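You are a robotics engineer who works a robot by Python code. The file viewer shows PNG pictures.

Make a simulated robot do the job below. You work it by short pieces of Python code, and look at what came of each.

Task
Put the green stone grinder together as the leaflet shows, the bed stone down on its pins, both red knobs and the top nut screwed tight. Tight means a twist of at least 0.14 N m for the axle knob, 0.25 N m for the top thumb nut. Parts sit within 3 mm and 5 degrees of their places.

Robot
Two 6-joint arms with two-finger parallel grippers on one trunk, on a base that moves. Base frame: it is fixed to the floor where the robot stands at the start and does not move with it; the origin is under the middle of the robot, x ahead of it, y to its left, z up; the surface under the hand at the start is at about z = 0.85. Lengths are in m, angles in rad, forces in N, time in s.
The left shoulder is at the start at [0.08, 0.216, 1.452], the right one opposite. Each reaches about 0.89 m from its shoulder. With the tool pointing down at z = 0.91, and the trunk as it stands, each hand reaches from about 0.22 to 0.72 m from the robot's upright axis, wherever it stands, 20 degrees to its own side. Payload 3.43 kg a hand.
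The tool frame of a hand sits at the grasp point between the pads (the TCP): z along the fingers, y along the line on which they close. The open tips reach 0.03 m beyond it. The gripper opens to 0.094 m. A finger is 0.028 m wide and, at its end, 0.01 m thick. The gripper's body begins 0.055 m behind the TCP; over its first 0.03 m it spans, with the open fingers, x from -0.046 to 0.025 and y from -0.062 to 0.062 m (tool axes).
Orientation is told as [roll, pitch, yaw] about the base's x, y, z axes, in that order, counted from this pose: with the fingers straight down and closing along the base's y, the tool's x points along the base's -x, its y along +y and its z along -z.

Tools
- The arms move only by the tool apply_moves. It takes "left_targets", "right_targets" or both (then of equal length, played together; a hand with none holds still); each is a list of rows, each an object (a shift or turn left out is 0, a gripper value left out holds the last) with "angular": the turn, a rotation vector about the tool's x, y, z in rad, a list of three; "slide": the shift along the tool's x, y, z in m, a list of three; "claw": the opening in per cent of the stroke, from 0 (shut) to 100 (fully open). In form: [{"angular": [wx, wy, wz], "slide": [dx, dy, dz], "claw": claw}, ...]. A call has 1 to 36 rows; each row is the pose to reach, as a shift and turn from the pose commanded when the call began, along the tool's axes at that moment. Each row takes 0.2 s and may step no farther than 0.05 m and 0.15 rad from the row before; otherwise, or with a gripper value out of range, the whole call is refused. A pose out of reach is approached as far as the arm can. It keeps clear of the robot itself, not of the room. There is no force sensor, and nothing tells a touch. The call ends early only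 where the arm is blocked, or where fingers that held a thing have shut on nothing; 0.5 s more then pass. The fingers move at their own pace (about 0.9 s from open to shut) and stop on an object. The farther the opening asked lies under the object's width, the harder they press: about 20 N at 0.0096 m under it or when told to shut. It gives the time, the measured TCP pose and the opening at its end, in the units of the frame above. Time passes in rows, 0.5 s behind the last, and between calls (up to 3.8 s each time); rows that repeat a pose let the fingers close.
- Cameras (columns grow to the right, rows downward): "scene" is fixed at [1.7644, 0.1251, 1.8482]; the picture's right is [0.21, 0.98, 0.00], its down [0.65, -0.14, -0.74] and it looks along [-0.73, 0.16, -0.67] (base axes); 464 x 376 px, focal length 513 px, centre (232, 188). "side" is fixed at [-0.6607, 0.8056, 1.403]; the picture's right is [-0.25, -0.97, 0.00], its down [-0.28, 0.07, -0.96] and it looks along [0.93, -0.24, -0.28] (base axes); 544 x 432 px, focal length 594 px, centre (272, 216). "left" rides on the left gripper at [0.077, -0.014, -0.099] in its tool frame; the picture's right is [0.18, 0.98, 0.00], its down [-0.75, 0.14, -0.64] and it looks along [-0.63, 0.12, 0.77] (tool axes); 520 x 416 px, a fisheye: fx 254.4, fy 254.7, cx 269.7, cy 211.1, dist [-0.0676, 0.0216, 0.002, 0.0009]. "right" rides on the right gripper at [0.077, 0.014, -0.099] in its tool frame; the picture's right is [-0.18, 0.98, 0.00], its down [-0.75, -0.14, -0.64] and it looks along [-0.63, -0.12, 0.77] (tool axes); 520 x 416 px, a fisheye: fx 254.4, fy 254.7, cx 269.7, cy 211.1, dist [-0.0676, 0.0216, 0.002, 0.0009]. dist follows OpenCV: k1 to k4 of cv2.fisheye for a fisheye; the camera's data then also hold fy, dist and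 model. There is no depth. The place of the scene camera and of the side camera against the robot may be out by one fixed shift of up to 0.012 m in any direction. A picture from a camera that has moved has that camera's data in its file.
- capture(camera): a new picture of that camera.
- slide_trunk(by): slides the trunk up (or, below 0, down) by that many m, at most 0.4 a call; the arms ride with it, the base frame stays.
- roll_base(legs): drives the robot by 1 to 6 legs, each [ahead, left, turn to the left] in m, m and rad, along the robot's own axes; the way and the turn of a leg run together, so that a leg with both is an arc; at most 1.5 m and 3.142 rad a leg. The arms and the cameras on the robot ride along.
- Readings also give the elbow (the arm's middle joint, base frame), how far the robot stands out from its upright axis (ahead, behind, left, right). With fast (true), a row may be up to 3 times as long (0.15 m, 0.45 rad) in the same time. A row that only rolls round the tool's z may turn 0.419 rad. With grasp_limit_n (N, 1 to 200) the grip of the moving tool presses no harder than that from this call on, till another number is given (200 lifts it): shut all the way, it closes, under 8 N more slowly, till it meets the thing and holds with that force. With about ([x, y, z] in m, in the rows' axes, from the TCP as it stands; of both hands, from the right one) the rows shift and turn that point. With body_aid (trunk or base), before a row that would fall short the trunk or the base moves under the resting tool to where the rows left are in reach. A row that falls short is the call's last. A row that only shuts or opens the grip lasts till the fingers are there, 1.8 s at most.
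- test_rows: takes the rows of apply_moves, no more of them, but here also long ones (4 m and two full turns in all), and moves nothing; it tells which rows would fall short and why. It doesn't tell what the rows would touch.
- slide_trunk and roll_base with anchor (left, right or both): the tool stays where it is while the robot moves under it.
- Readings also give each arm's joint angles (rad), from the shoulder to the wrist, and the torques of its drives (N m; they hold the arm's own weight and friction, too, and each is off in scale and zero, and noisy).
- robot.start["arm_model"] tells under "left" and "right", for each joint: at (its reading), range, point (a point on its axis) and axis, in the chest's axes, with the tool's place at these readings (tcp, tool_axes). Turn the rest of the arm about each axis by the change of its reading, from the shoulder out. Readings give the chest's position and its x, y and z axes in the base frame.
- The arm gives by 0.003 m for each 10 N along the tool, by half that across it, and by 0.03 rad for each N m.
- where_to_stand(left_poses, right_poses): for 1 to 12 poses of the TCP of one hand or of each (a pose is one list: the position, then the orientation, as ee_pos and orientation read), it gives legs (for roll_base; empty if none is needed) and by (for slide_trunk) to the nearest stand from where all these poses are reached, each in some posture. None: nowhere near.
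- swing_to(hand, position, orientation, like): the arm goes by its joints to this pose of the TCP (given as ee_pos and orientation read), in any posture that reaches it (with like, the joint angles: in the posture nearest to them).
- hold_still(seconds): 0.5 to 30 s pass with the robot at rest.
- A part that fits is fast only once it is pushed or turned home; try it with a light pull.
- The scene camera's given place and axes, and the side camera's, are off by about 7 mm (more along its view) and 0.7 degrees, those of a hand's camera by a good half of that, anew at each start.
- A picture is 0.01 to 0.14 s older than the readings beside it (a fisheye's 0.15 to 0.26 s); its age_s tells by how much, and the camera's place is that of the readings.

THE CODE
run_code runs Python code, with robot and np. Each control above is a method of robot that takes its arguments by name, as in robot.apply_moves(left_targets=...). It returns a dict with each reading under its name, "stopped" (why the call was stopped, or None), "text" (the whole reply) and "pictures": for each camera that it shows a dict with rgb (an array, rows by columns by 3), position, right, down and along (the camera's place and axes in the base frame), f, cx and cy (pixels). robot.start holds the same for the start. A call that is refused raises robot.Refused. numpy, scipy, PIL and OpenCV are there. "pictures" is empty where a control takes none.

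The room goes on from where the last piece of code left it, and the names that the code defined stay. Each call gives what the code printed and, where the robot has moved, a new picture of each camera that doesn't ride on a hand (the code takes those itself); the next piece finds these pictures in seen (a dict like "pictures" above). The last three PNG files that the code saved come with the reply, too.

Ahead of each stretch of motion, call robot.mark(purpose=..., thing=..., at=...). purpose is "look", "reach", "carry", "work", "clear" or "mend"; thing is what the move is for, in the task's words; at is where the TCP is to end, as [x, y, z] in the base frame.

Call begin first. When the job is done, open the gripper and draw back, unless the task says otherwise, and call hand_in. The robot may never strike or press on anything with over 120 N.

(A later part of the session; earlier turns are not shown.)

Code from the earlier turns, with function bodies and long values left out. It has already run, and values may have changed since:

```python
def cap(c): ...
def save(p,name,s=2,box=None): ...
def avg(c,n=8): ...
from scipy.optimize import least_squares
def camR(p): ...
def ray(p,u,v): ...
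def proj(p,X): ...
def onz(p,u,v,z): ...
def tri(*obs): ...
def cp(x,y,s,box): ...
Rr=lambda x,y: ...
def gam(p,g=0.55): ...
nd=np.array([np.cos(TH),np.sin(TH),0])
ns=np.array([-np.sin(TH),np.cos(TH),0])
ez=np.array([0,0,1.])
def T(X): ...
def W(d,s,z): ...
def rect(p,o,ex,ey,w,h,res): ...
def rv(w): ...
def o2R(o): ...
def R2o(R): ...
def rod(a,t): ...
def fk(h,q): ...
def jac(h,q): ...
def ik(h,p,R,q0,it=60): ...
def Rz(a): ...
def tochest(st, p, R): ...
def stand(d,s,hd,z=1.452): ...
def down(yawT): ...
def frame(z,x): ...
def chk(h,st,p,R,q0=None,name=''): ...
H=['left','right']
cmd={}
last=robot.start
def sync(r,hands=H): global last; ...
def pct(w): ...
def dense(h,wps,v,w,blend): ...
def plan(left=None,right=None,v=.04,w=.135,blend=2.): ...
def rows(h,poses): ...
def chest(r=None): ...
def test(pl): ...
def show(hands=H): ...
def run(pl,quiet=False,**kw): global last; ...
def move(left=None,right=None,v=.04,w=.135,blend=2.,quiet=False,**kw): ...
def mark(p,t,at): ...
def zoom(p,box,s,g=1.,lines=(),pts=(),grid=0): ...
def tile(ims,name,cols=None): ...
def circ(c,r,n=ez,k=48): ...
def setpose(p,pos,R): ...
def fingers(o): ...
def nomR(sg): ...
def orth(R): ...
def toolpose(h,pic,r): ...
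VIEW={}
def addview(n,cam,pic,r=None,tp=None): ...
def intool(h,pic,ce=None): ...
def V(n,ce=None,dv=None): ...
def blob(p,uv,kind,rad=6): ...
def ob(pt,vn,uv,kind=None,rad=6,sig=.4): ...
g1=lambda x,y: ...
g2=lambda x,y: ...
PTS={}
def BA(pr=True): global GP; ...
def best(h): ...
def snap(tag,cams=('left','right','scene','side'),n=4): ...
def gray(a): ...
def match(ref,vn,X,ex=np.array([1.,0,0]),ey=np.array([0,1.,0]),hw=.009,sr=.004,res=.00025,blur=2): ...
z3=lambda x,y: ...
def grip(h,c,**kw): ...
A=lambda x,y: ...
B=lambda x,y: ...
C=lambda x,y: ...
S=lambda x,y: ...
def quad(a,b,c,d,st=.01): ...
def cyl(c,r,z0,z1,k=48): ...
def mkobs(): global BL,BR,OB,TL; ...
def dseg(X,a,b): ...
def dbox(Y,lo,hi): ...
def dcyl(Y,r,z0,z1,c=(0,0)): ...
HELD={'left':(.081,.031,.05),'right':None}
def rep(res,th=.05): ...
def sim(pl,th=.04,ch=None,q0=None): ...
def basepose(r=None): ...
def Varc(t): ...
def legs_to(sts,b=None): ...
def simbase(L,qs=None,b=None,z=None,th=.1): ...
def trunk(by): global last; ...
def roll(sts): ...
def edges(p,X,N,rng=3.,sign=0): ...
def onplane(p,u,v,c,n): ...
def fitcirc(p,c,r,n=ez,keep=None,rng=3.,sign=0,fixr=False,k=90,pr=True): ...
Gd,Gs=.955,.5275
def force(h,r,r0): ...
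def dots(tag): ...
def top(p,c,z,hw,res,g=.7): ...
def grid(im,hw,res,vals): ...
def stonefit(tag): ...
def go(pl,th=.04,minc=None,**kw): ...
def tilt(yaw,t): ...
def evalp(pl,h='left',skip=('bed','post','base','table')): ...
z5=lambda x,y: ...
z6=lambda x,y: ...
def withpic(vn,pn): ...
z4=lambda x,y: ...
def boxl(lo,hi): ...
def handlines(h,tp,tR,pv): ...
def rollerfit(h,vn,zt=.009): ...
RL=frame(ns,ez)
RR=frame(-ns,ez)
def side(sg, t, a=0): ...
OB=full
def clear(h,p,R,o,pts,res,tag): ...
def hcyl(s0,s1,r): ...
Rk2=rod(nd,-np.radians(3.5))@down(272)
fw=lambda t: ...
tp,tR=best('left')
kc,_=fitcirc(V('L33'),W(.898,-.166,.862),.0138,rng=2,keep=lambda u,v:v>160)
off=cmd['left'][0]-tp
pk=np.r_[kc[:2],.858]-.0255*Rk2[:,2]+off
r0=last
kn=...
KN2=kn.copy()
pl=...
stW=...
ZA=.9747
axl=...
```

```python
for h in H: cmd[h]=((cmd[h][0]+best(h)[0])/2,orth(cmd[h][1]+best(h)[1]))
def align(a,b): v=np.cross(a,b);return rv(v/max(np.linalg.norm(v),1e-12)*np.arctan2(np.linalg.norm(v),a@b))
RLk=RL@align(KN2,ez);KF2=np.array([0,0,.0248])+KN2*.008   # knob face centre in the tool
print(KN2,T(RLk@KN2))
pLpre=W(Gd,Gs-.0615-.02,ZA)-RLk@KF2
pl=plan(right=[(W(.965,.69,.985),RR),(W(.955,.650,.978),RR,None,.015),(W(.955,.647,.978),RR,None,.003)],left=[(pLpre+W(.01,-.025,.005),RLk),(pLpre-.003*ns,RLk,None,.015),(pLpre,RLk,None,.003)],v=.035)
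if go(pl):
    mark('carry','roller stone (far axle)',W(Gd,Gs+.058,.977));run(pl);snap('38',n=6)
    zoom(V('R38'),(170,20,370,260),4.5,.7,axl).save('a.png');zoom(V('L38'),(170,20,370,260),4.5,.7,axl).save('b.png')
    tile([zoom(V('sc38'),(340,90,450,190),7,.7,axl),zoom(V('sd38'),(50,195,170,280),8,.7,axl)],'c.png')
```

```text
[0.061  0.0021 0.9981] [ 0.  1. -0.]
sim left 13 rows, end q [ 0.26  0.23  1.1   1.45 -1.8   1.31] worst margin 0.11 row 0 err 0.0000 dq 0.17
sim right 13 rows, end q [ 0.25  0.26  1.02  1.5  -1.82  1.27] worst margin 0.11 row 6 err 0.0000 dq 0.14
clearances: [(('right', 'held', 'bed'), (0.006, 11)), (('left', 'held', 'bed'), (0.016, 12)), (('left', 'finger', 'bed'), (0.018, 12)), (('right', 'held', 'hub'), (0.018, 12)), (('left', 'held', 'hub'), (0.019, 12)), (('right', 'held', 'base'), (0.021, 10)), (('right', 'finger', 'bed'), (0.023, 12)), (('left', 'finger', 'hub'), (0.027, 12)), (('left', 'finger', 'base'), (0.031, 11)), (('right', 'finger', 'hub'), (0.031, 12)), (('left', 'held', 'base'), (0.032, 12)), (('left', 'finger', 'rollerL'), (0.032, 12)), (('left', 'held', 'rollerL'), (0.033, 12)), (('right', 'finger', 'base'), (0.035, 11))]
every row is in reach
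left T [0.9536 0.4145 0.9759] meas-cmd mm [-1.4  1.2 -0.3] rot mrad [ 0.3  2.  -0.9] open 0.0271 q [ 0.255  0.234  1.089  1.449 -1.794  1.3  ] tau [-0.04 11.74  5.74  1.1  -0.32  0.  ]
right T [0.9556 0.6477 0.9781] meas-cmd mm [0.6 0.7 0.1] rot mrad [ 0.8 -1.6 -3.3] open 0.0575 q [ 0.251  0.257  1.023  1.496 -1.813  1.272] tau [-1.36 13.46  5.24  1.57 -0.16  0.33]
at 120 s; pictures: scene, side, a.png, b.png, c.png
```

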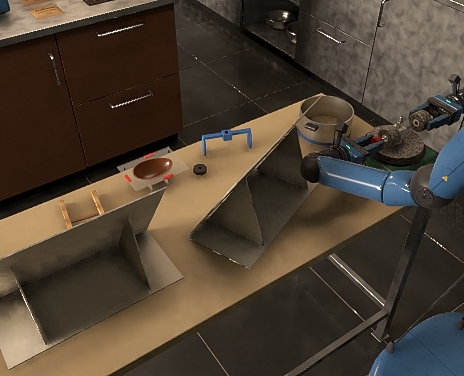

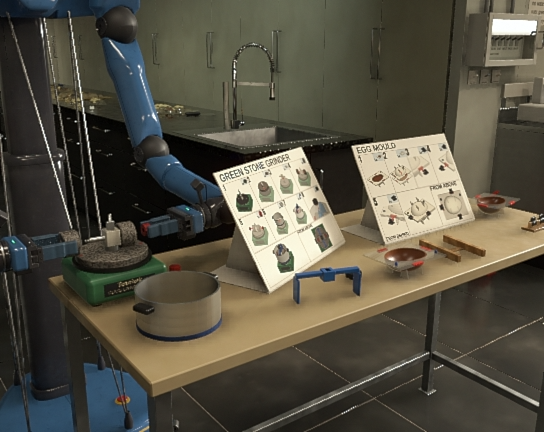

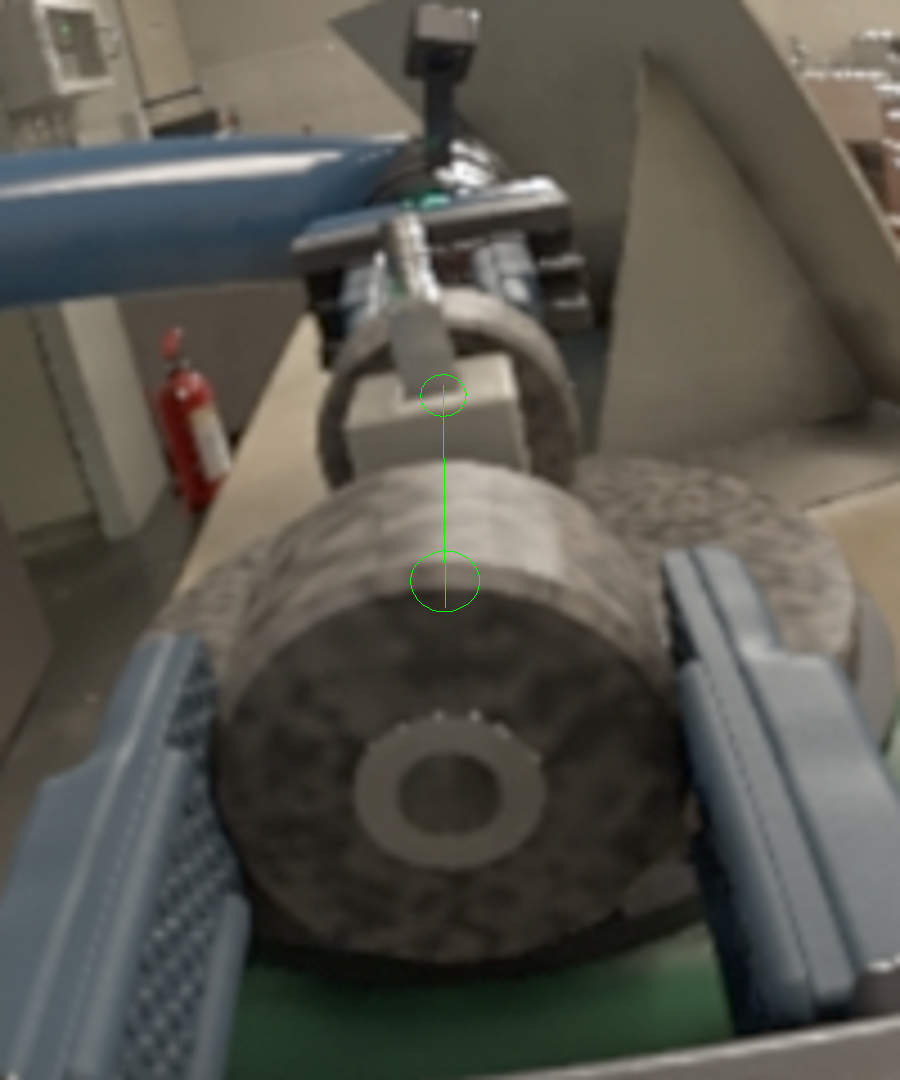

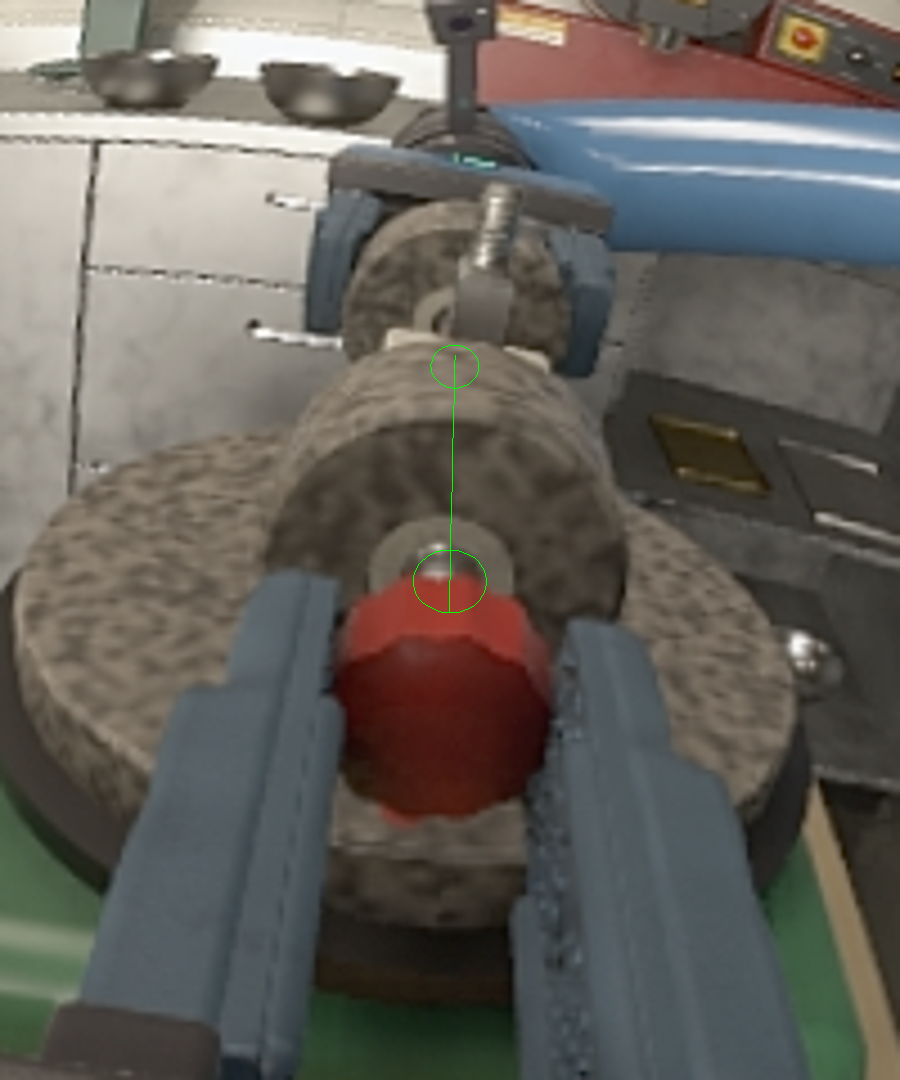

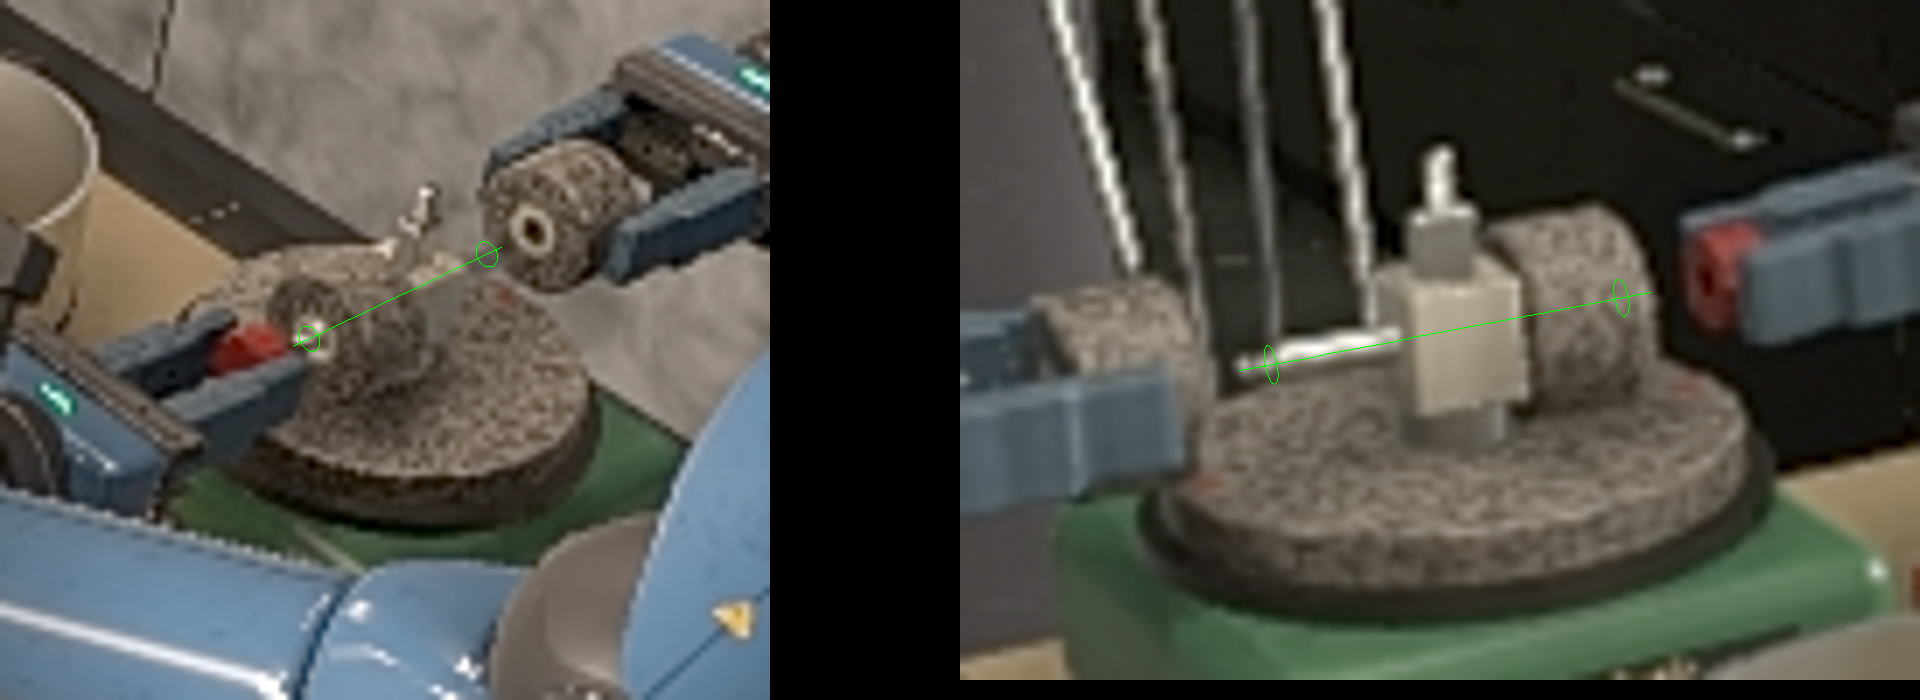

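```python
def stoneref():
    a0,b0,a1,b1=[PTS[n] for n in ('dotA','dotB','dA','dB')];an=np.arctan2(*(b1-a1)[[1,0]])-np.arctan2(*(b0-a0)[[1,0]]);R=Rz(an);v=V('L2')
    return setpose(v,R@(v['position']-(a0+b0)/2)+(a1+b1)/2,R@camR(v))
REF=stoneref();ZS=.9442
def register(vn,extra=(),th=.8,pr=True):
    v=VIEW[vn]
    for it in range(2):
        Xs=[];U=[];pv=V(vn)
        for rr in (.032,.05,.067):
            for a in np.radians(np.arange(0,360,15)):
                X=W(Gd+rr*np.cos(a),Gs+rr*np.sin(a),ZS);uv0=proj(pv,X)[0]
                if not(5<uv0[0]<515 and 5<uv0[1]<410):continue
                uv,s_=match(REF,pv,X,hw=.009,blur=4)
                if s_>th:Xs.append(X);U.append(uv)
        n=len(Xs)
        for X,uv in extra: Xs.append(X);U.append(uv)
        if not Xs: print('no match');return
        f=lambda d:np.r_[((proj(V(vn,None,d),np.array(Xs))-np.array(U))/.25).ravel(),d/np.repeat([.0012,.0015],3)]
        s=least_squares(f,v['d'],loss='soft_l1',x_scale=1e-3);v['d']=s.x
    if pr: print(vn,n,'pts, d',np.round(T(s.x[:3])*1e3,2),np.round(T(s.x[3:])*1e3,2),'res %.2f'%(np.median(np.abs(s.fun[:-6]))*.25),'TCP',T(v['tp']+s.x[:3]))
    return v['tp']+s.x[:3],rv(s.x[3:])@v['tR']
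tpR,tRR=register('R38');tpL,tRL=register('L38');register('R37');register('L30');register('L29b')
pt=intool('right',VIEW['R38']['pic']);cb,rb=fitcirc(pt,[-.0014,0,.0068],.011,rng=2,sign=-1)
bore=tpR+tRR@(cb+[0,0,.034]);print('bore by arm',T(bore))
print('bore scene',T(onplane(V('sc38'),*blob(V('sc38'),(416,122.8),'dark',2),bore,ns)))
cn,rn=fitcirc(V('L38'),W(.9535,Gs-.051,.9745),.011,ns,rng=2,sign=-1,keep=lambda u,v:v<150)
Ls=[circ(W(Gd,Gs,1.026),.004)]+[l@np.array([nd,ns,ez]) for l in boxl([Gd-.016,Gs-.016,.958],[Gd+.016,Gs+.016,.9925])]
tile([zoom(V('R38'),(230,50,320,150),8,.7,Ls),zoom(V('R37'),(160,0,250,80),9,.7,Ls+axl)],'a.png')
```

```text
R38 5 pts, d [ 0.84  0.39 -0.74] [ 0.08 -0.29 -0.04] res 0.06 TCP [0.9551 0.6472 0.9775]
L38 18 pts, d [ 0.91 -0.42 -0.67] [-0.6   1.19 -0.29] res 0.04 TCP [0.9545 0.415  0.9759]
R37 11 pts, d [0.08 0.38 0.05] [-0.31  0.03 -0.25] res 0.11 TCP [1.0209 0.7885 1.0012]
L30 2 pts, d [-0.52 -0.92 -1.06] [-0.1  -0.07  0.1 ] res 0.02 TCP [0.9545 0.4677 0.9701]
L29b 11 pts, d [-0.48 -1.88 -0.29] [-0.11  0.84 -0.62] res 0.05 TCP [0.9552 0.405  0.9718]
  circle [-0.0012 -0.0001  0.0068] T [-0.0012  0.0004  0.0068] r 0.0111 n 91 med res 0.12 mm
bore by arm [0.9551 0.6064 0.9762]
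bore scene [0.9565 0.6064 0.977 ]
  circle [0.7095 0.797  0.973 ] T [0.9548 0.4765 0.973 ] r 0.0110 n 48 med res 0.09 mm
at 120 s; pictures: a.png
```

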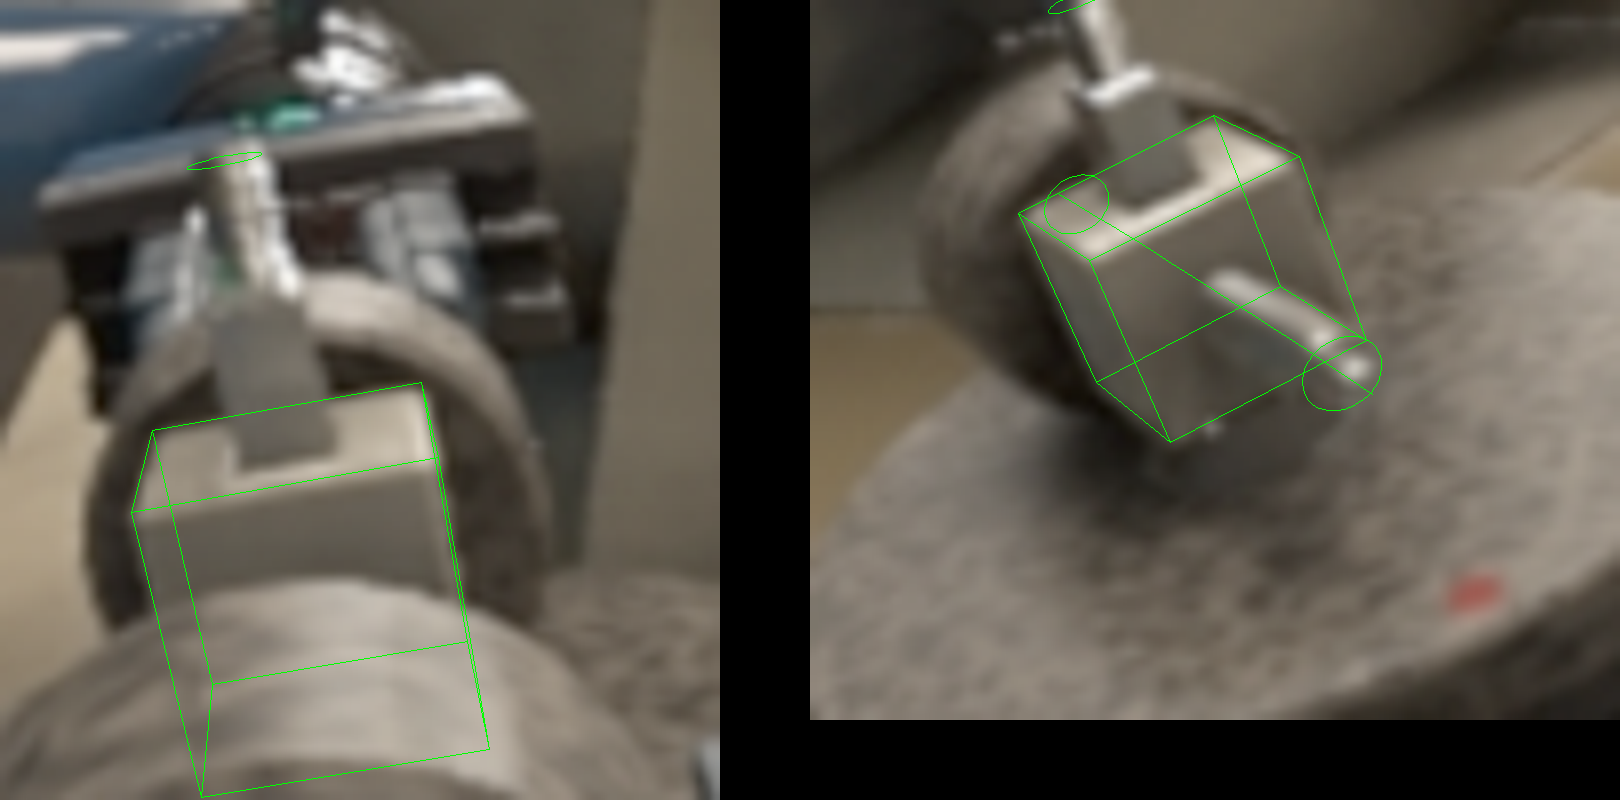

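```python
r0=last;p=cmd['right'][0]+W(-.0005,0,-.0007)
move(right=[(p-.008*ns,None,None,.008),(p-.032*ns,None,None,.005)]);F=force('right',last,r0);print('F',F)
if F[1]<2.5:
    move(right=[(p-.056*ns-.0006*ez,None,None,.008),(p-.063*ns-.0007*ez,None,None,.003)]);print('F',force('right',last,r0))
snap('39')
zoom(V('R39'),(190,40,350,260),4,.7).save('a.png')
tile([zoom(V('sc39'),(340,90,450,190),7,.7,axl),zoom(V('sd39'),(50,195,170,280),8,.7,axl)],'c.png')
```

```text
right T [0.9558 0.6158 0.9759] meas-cmd mm [ 1.3  0.8 -1.4] rot mrad [ 0.8 -2.7 -4.3] open 0.0575 q [ 0.176  0.234  1.049  1.518 -1.744  1.281] tau [-1.37 13.29  5.26  1.45 -0.21  0.37]
F [-0.2939 -0.0911  0.3165]
right T [0.9557 0.5862 0.9756] meas-cmd mm [ 1.2  2.2 -1. ] rot mrad [ 2.  -4.3 -3.3] open 0.0575 q [ 0.105  0.218  1.07   1.539 -1.674  1.288] tau [-1.59 12.45  5.13  1.45 -0.29  0.29]
F [-0.959   0.2107  0.4604]
at 124 s; pictures: scene, side, a.png, c.png
```

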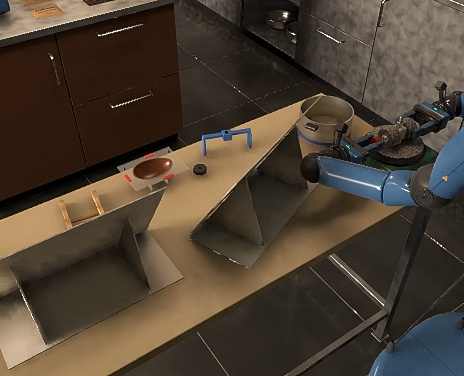

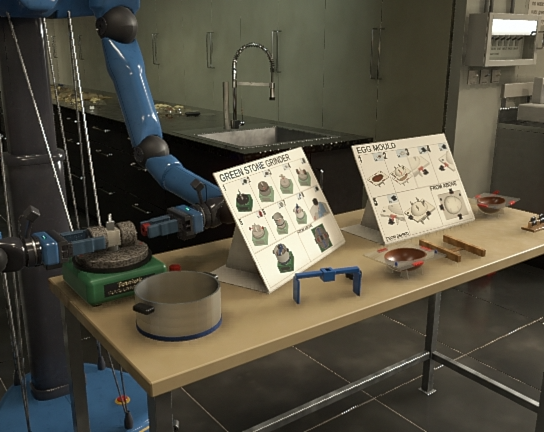

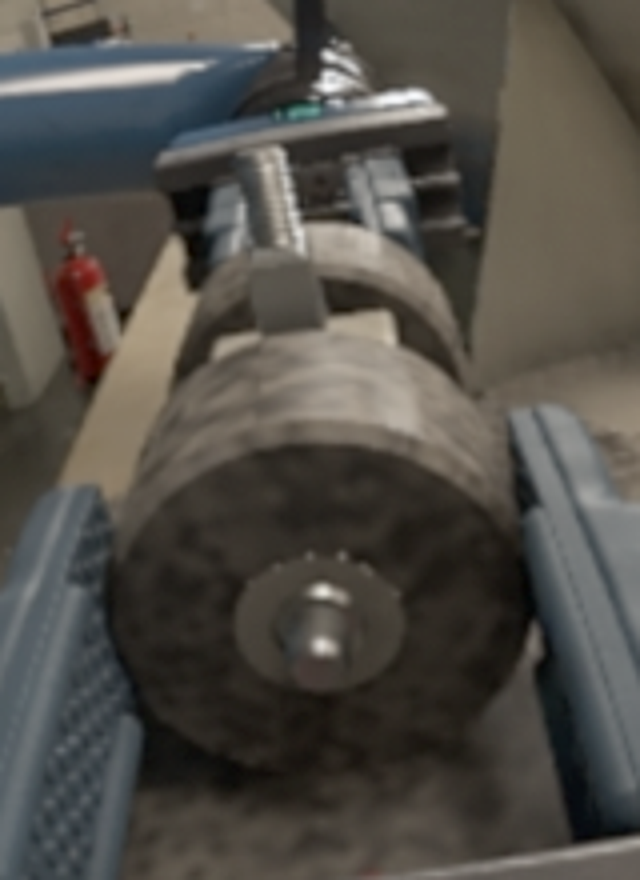

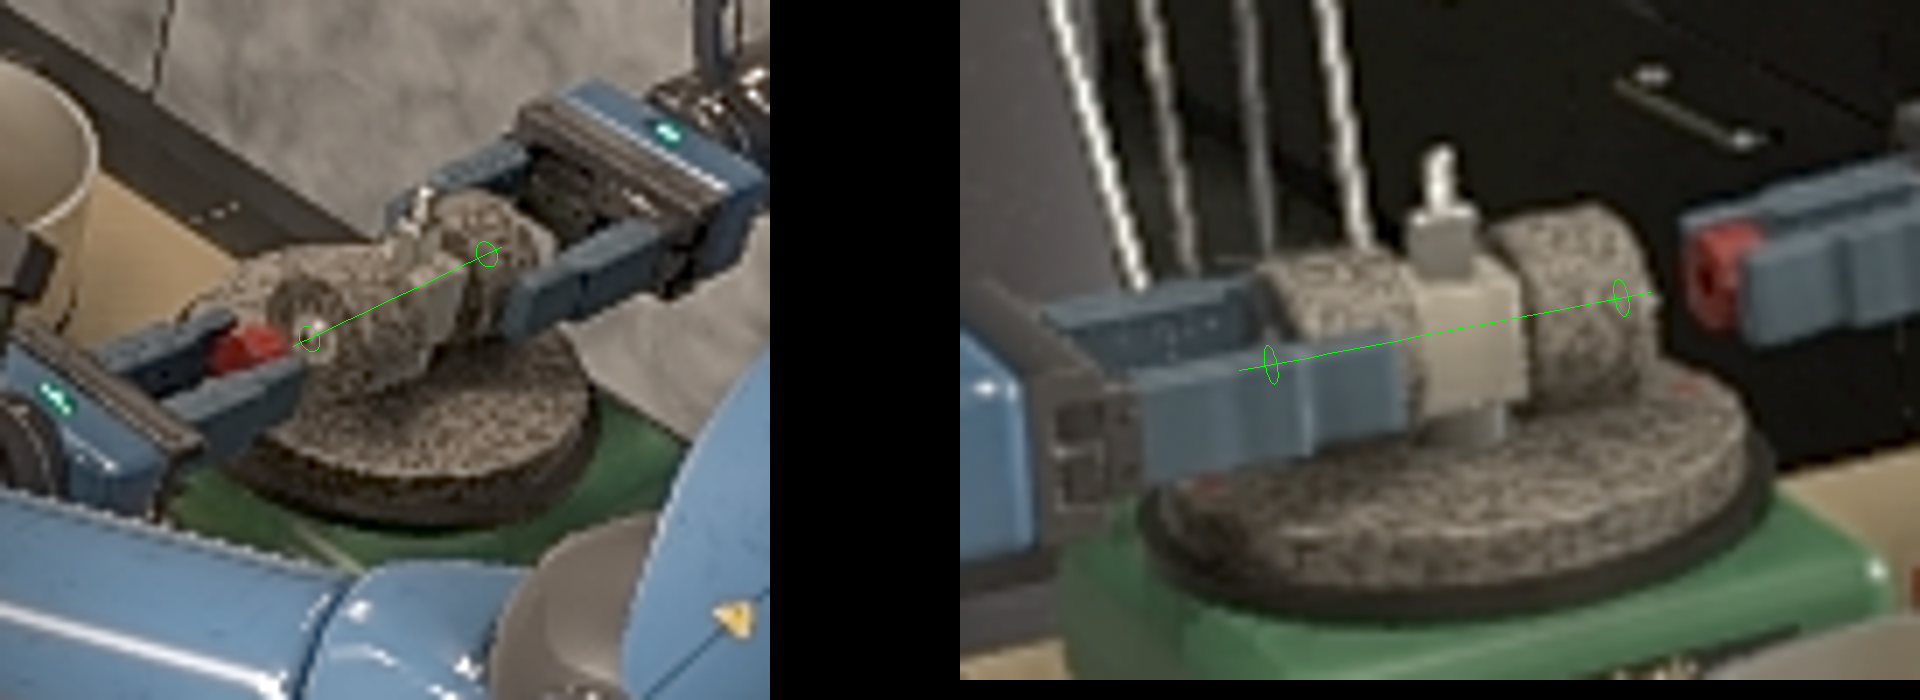

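```python
p,R=cmd['right'];pRollR=p.copy()
run({'right':[(p-.0015*ns,R,0.)]});print('F',force('right',last,r0))
mark('clear','roller stone (far axle)',p+.05*ns)
run({'right':[(p-.001*ns,R,pct(.072))]+[(p+x*ns,R,pct(.072)) for x in (.008,.025,.042,.05,.052)]});HELD['right']=None
OB['rollerR']=hcyl(Gs+.016,Gs+.051,.029)
snap('40',n=6)
tpR,tRR=register('R40');tpL,tRL=register('L40')
cn,rn=fitcirc(V('L40'),W(.9548,Gs-.051,.9735),.011,ns,rng=2,sign=-1,keep=lambda u,v:v<150)
cf,rf=fitcirc(V('R40'),W(.9548,Gs+.051,.974),.011,ns,rng=2,sign=-1)
pt=intool('left',VIEW['L40']['pic'])
ck,rk=fitcirc(pt,[0,0,.0208],.0138,KN2,rng=2,keep=lambda u,v:v>186,k=120,fixr=True)
ck2,rk=fitcirc(pt,KF2,.0138,KN2,rng=2,keep=lambda u,v:v<165,k=120,fixr=True)
print('knob face',T(tpL+tRL@KF2))
kl=[circ(tpL+tRL@(KF2-KN2*x),.014,ns) for x in (0,.012)]
tile([zoom(V('R40'),(215,90,325,220),7,.7,axl),zoom(V('L40'),(215,90,325,220),7,.7,axl+kl)],'a.png')
tile([zoom(V('sc40'),(355,110,415,160),13,.7,axl+kl),zoom(V('sd40'),(110,210,165,250),16,.7,axl+kl)],'c.png')
```

```text
right T [0.9558 0.586  0.9756] meas-cmd mm [ 1.3  3.5 -1. ] rot mrad [ 1.8 -3.3 -2.3] open 0.0575 q [ 0.103  0.218  1.07   1.539 -1.672  1.29 ] tau [-2.92 13.33  5.57  1.51 -0.21  0.32]
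F [-0.1138  3.7632 -0.1731]
right T [0.9543 0.6359 0.9771] meas-cmd mm [-0.2 -0.1  0.5] rot mrad [-0.6 -0.5 -5.3] open 0.0728 q [ 0.225  0.253  1.019  1.503 -1.789  1.265] tau [-1.09 13.53  4.15  0.99 -0.22  0.29]
R40 6 pts, d [ 2.2  -0.19  0.69] [ 0.26 -0.19 -1.11] res 0.54 TCP [0.956  0.6362 0.9769]
L40 18 pts, d [ 1.03 -0.3  -0.59] [-0.61  1.21 -0.41] res 0.04 TCP [0.9547 0.4152 0.976 ]
  circle [0.7098 0.7971 0.9736] T [0.9551 0.4765 0.9736] r 0.0110 n 48 med res 0.13 mm
  circle [0.6741 0.8927 0.9741] T [0.9574 0.5785 0.9741] r 0.0111 n 91 med res 0.07 mm
  circle [-0.0004  0.0003  0.0208] T [-0.0003  0.0005  0.0208] r 0.0138 n 56 med res 0.27 mm
  circle [ 0.0019 -0.0003  0.0327] T [ 0.0017 -0.001   0.0327] r 0.0138 n 53 med res 0.32 mm
knob face [0.9547 0.4479 0.9745]
at 126 s; pictures: scene, side, a.png, c.png
```

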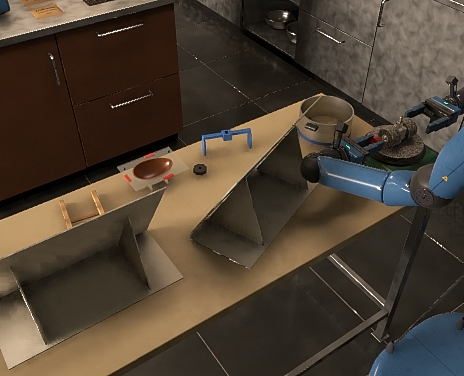

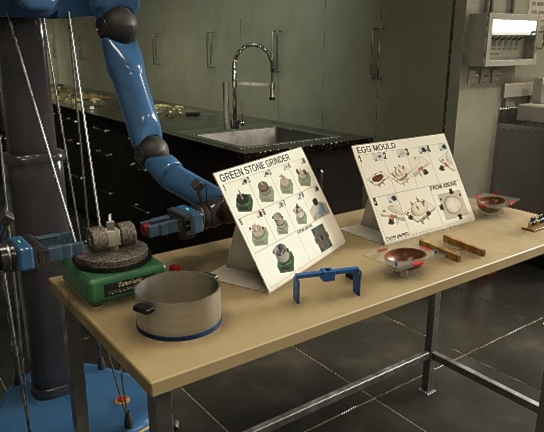

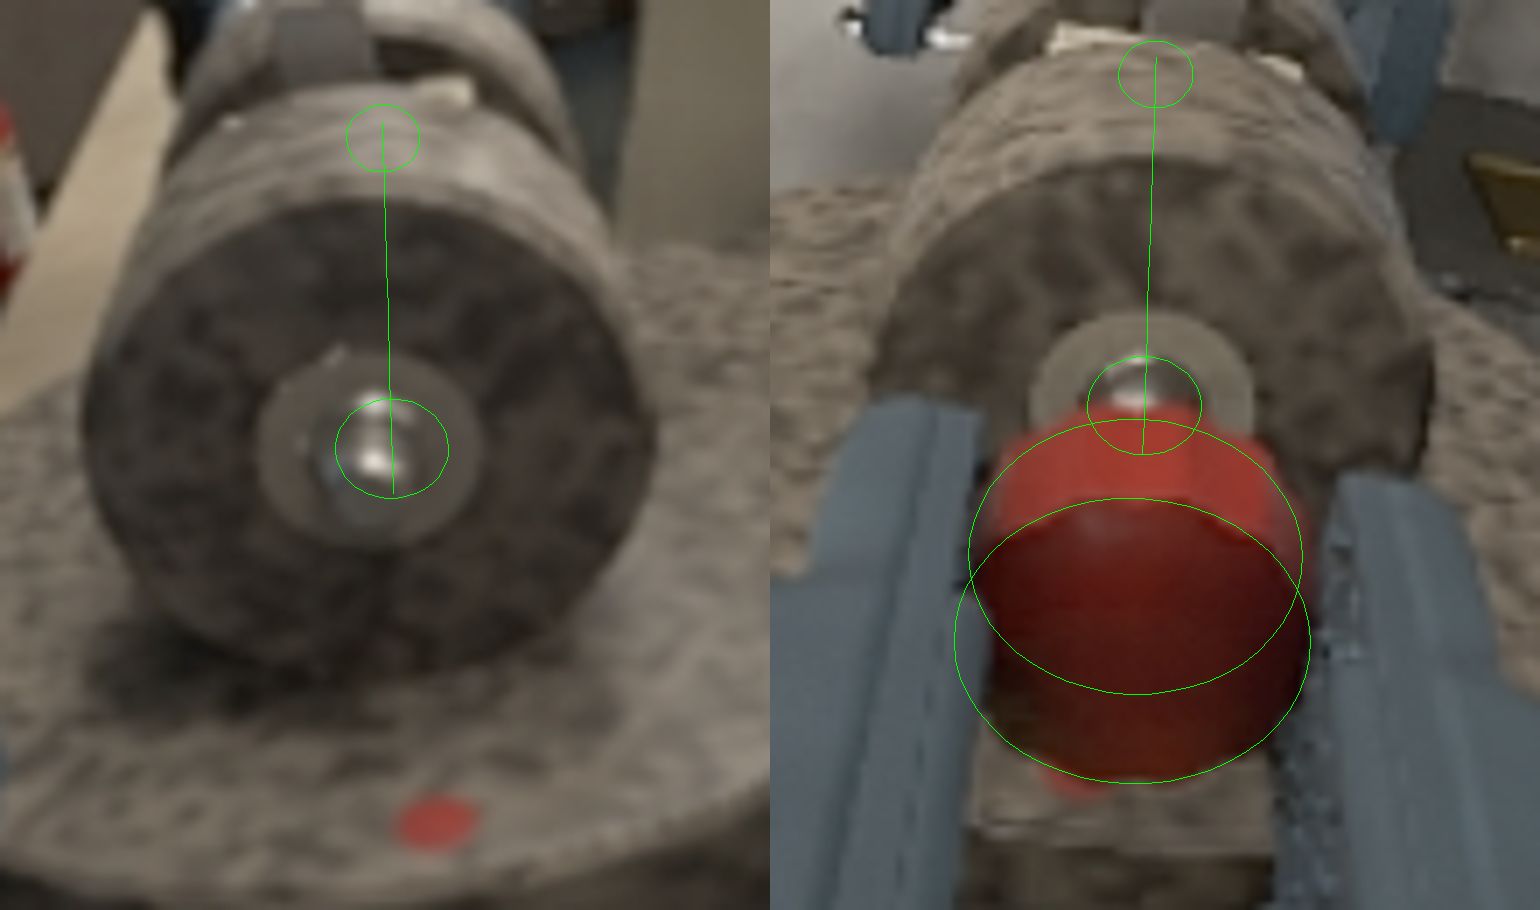

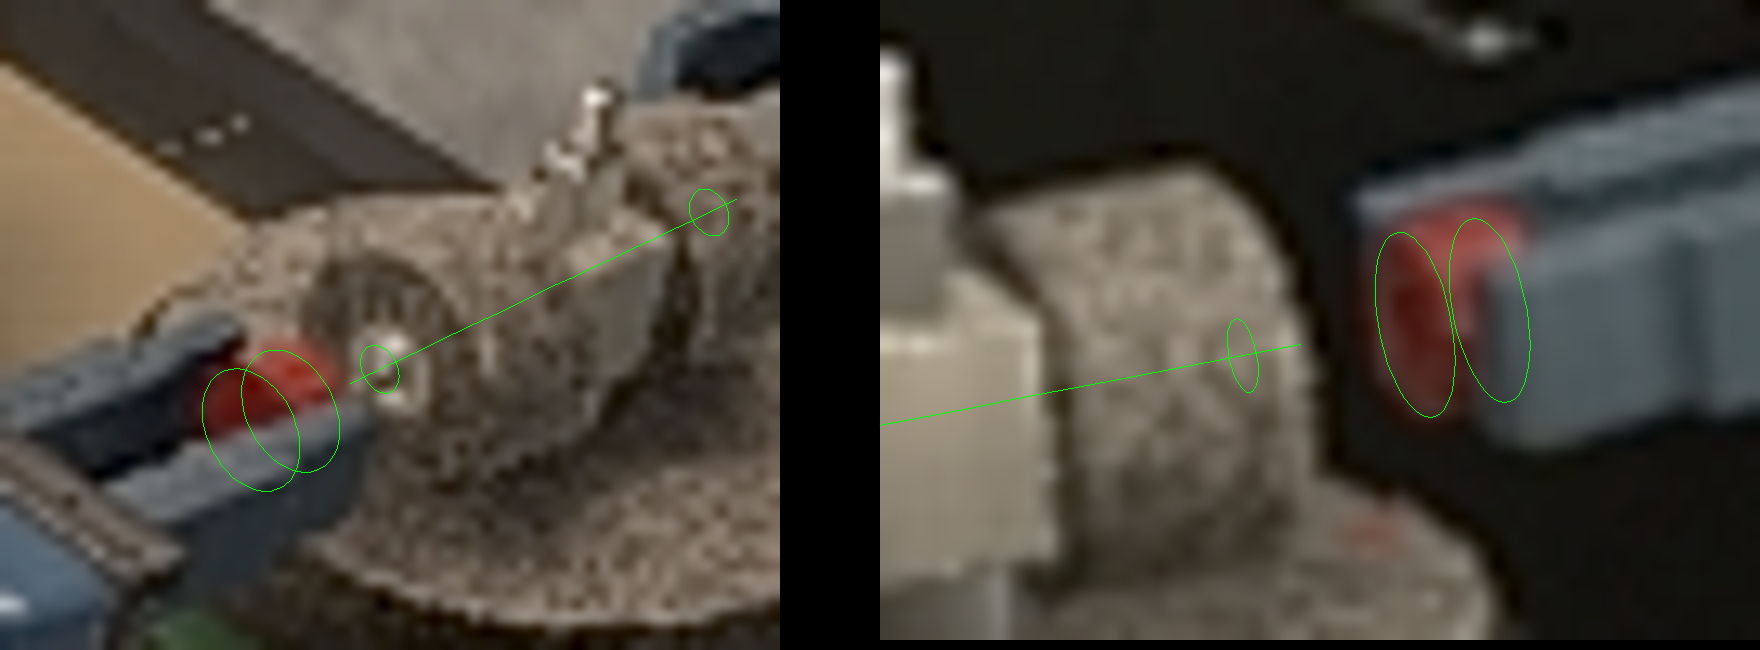

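```python
VIEW['R40']['d']=np.zeros(6)
KF2=np.array([.0014,0,.0335])
p,R=cmd['left'];offL=p-tpL;print('cmd-true',T(offL))
RLk=R.copy()
def kpose(h,Rbase,KF,ax,face,deg):
    R=rod(ax,np.radians(deg))@Rbase;return face-R@KF,R
def screw(h,Rbase,KF,ax,f0,f1,a0,a1,c,step=22.,ease=True):
    n=max(2,int(np.ceil(abs(a1-a0)/step))+(1 if ease else 0));w=np.ones(n)
    if ease:w[0]=w[-1]=.5
    return [(*kpose(h,Rbase,KF,ax,f0+(f1-f0)*t,a0+(a1-a0)*t),c) for t in np.cumsum(w)/w.sum()]
f0=p+R@KF2;AXL=lambda s_:W(.955,s_,.9741)+offL
pl={'left':screw('left',RLk,KF2,ns,f0,AXL(.459),0,-90,0.,8.)}
if go(pl,.03):
    mark('carry','red knob (near axle)',AXL(.467)-.0335*ns);run(pl);snap('41',n=6)
    tpL,tRL=register('L41');print('knob face',T(tpL+tRL@KF2))
    kl=[circ(tpL+tRL@(KF2-KN2*x),.0142,ns) for x in (0,.014)]+[circ(W(.955,Gs-.0505,.9737),.028,ns)]
    zoom(V('L41'),(170,40,370,260),4.5,.7,axl+kl).save('a.png')
    tile([zoom(V('sc41'),(355,110,415,160),13,.7,axl+kl),zoom(V('sd41'),(110,210,165,250),16,.7,axl+kl)],'c.png')
```

```text
cmd-true [ 0.0004 -0.0019  0.0002]
sim left 13 rows, end q [ 0.23  0.29  0.96  1.48 -1.84  2.81] worst margin 0.17 row 8 err 0.0000 dq 0.13
clearances: [(('left', 'finger', 'bed'), (0.002, 8)), (('left', 'held', 'hub'), (0.009, 12)), (('left', 'held', 'bed'), (0.016, 0)), (('left', 'finger', 'base'), (0.017, 7)), (('left', 'finger', 'hub'), (0.019, 12)), (('left', 'finger', 'rollerL'), (0.022, 12)), (('left', 'held', 'rollerL'), (0.025, 12)), (('left', 'wrist', 'gusset'), (0.026, 12))]
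every row is in reach
left T [0.9533 0.4261 0.9746] meas-cmd mm [-1.4  2.6  0.2] rot mrad [0.3 0.  3.6] open 0.0271 q [ 0.223  0.291  0.96   1.48  -1.831  2.81 ] tau [-0.22 12.1   5.7   1.07 -0.38 -0.06]
no match
Traceback (most recent call last):
  File "code66", line 16, in <module>
    tpL,tRL=register('L41');print('knob face',T(tpL+tRL@KF2))
    ^^^^^^^
TypeError: cannot unpack non-iterable NoneType object
at 129 s; pictures: scene, side
```

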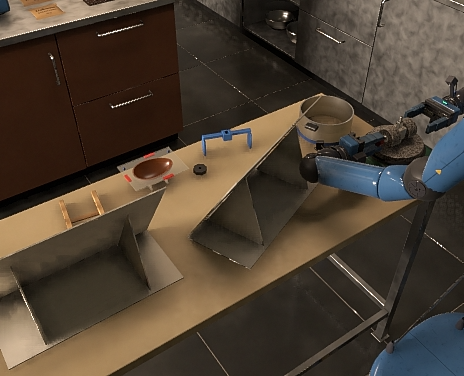

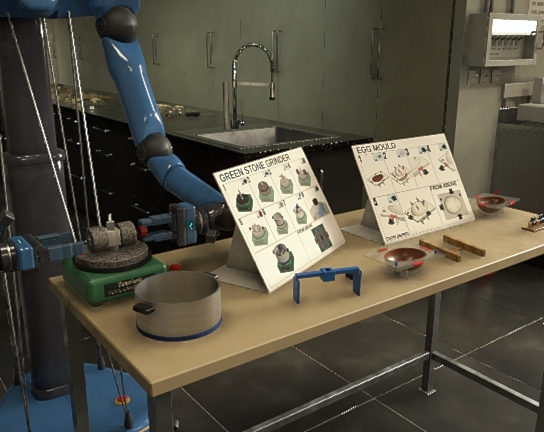

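```python
snap('41',n=6);tpL,tRL=best('left');print('knob face',T(tpL+tRL@KF2))
c40,r40=fitcirc(V('L40'),W(.955,Gs-.0505,.9737),.028,ns,rng=2,keep=lambda u,v:v<128,sign=1,k=160)
kl=[circ(tpL+tRL@(KF2-KN2*x),.0142,ns) for x in (0,.014)]+[circ(c40,r40,ns),circ(cn,.011,ns),circ(W(Gd,Gs,1.026),.004)]
zoom(V('L41'),(170,40,370,260),4.5,.7,axl+kl).save('a.png')
tile([zoom(V('sc41'),(355,110,415,160),13,.7,axl+kl),zoom(V('sd41'),(110,210,165,250),16,.7,axl+kl)],'c.png')
```

```text
knob face [0.954  0.4598 0.9752]
  circle [0.7095 0.7975 0.974 ] T [0.9549 0.477  0.974 ] r 0.0263 n 48 med res 0.09 mm
at 129 s; pictures: a.png, c.png
```

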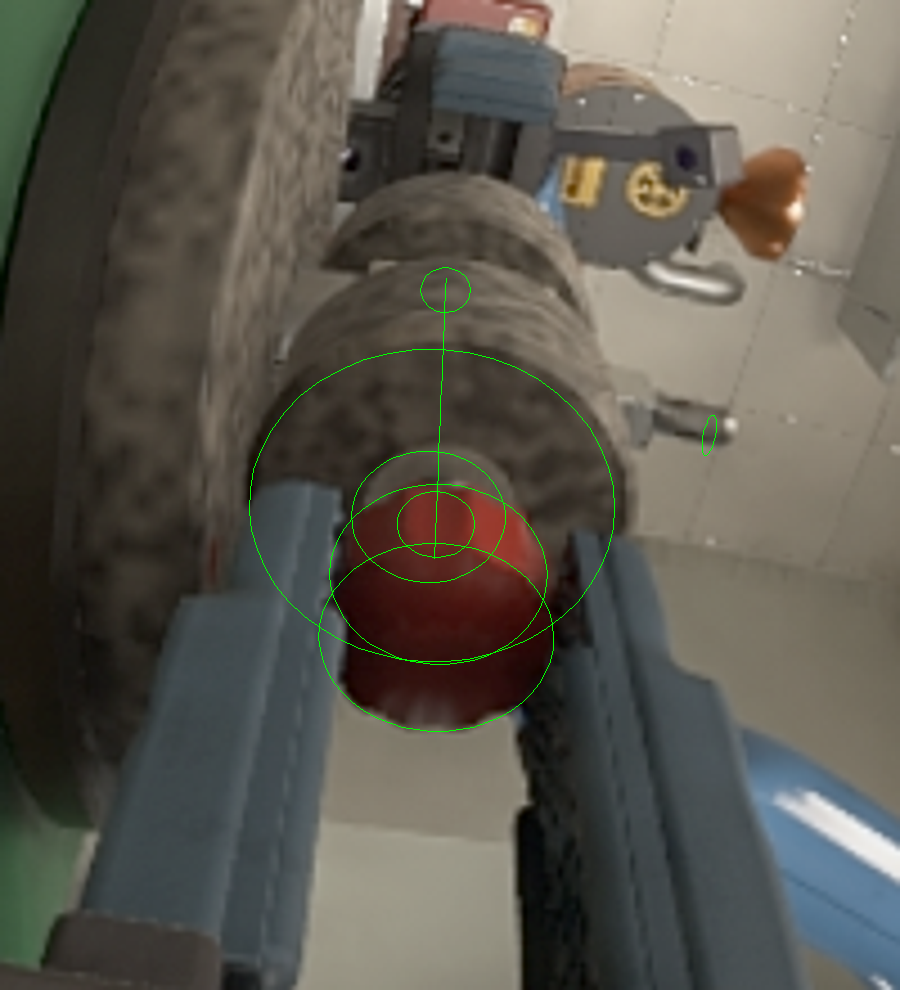

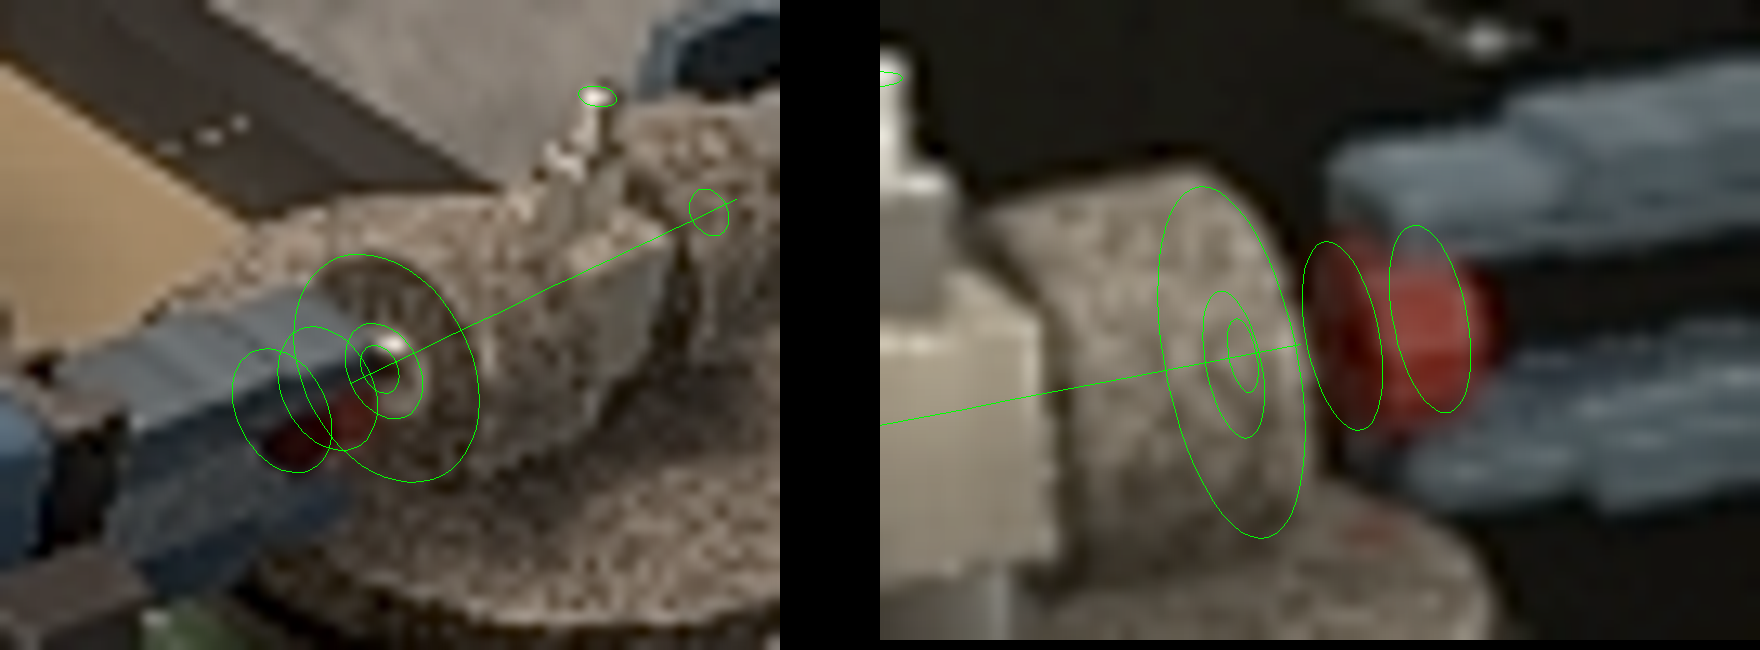

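```python
offL=offL+W(.0004,0,-.0001);r0=last;rfree=last
mark('work','red knob (near axle)',AXL(.475)-.0335*ns)
run({'left':[(*kpose('left',RLk,KF2,ns,AXL(s_),-90),0.) for s_ in (.462,.4645,.4665,.468)]});print('F',force('left',last,r0))
snap('42',n=4)
def rollL(vn,pr=True):
    pt=intool('left',VIEW[vn]['pic']);v=VIEW[vn];n=v['tR'].T@ns;c=v['tR'].T@(c40-v['tp']);uv=proj(pt,c)[0]
    c2,r=fitcirc(pt,c,r40,n,rng=3,keep=lambda u,v:v<uv[1]-12,sign=1,k=160,pr=False);o=pt['position'];c3=o+(c2-o)*r40/r
    if pr: print(vn,'roller face in tool',c2,'by size',c3)
    return c2
rollL('L41');rollL('L42')
tile([zoom(V('L'+n),(200,80,340,220),5,.7) for n in ('41','42')],'a.png')
```

```text
left T [0.9548 0.4338 0.9747] meas-cmd mm [-0.3  1.3  0.4] rot mrad [0.5 2.  3.6] open 0.0271 q [ 0.204  0.283  0.97   1.487 -1.813  2.812] tau [-0.04 12.81  5.36  1.03 -0.41 -0.02]
F [0.086  0.4889 0.082 ]
L41 roller face in tool [ 0.0007 -0.0008  0.0508] by size [ 0.0063 -0.0017  0.04  ]
L42 roller face in tool [ 0.0037 -0.0003  0.0431] by size [0.0012 0.0002 0.0479]
at 130 s; pictures: scene, side, a.png
```

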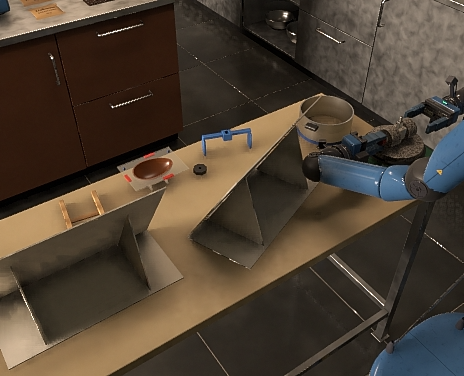

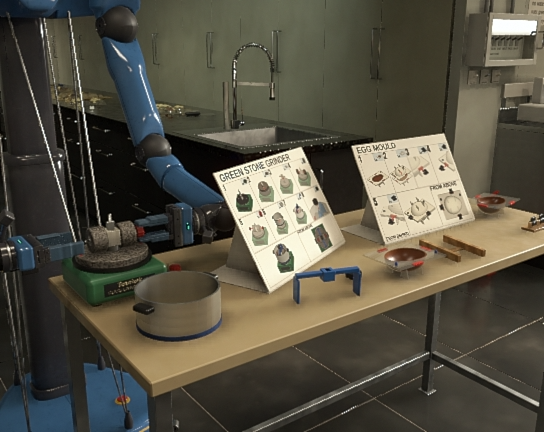

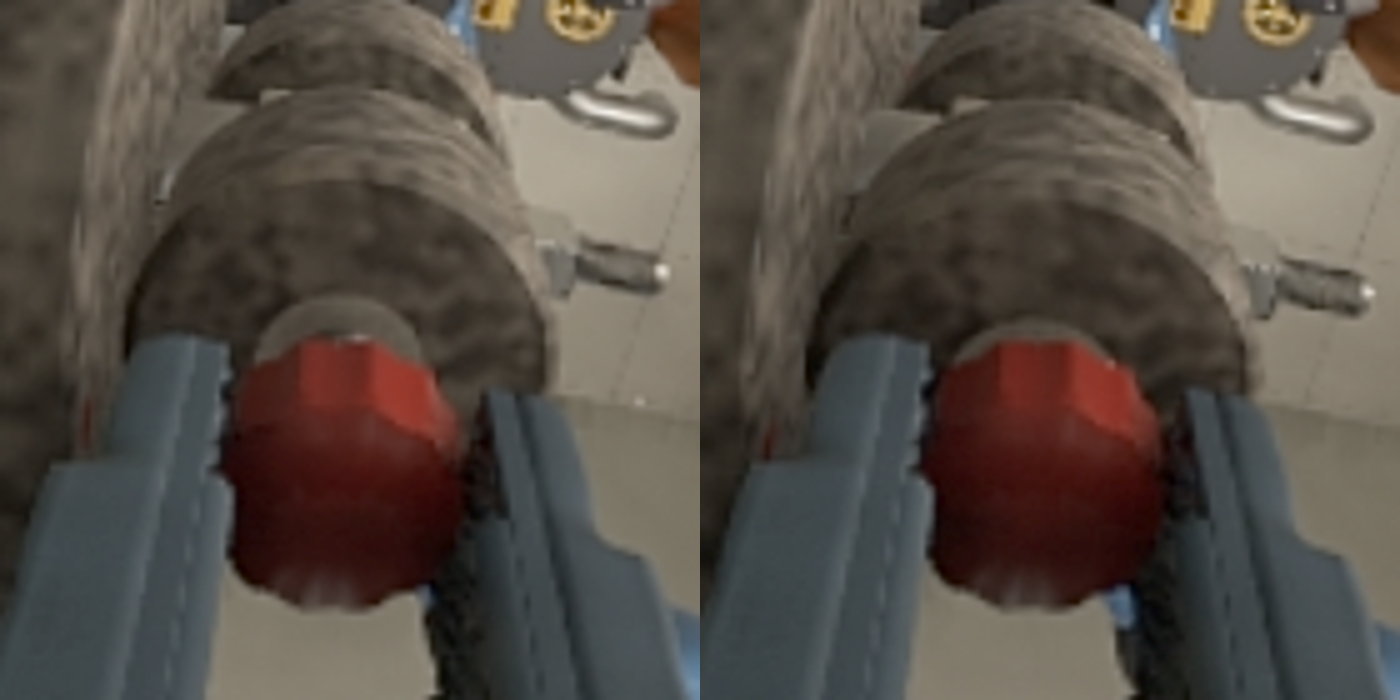

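```python
sL=.468
for i in range(3):
    sL+=.002
    run({'left':[(*kpose('left',RLk,KF2,ns,AXL(sL),-90),0.)]});F=force('left',last,r0);print(sL,'F',F)
    if F[1]<-1.8:break
snap('43',n=4)
tile([zoom(V('L'+n),(200,80,340,220),5,.7) for n in ('42','43')],'a.png')
tile([zoom(V('sd'+n),(110,210,165,250),14,.7) for n in ('42','43')],'b.png')
```

```text
left T [0.9555 0.4368 0.9748] meas-cmd mm [0.4 2.2 0.5] rot mrad [0.5 2.  3.6] open 0.0271 q [ 0.201  0.278  0.977  1.489 -1.808  2.813] tau [-0.26 12.76  5.25  1.12 -0.37 -0.07]
0.47000000000000003 F [ 0.2329 -0.1373 -0.0669]
left T [0.9535 0.4379 0.9749] meas-cmd mm [-1.6  1.4  0.6] rot mrad [-0.5  2.1  4.6] open 0.0271 q [ 0.195  0.281  0.976  1.491 -1.805  2.815] tau [-0.11 12.98  5.77  1.21 -0.36 -0.04]
0.47200000000000003 F [ 0.4908  0.1636 -0.6984]
left T [0.9534 0.439  0.9739] meas-cmd mm [-1.7  0.5 -0.4] rot mrad [-0.6  1.1  1.6] open 0.0271 q [ 0.19   0.283  0.97   1.491 -1.801  2.812] tau [-0.83 12.4   5.65  1.23 -0.04 -0.03]
0.47400000000000003 F [ 1.4982 -2.0167  0.0695]
at 132 s; pictures: scene, side, a.png, b.png
```

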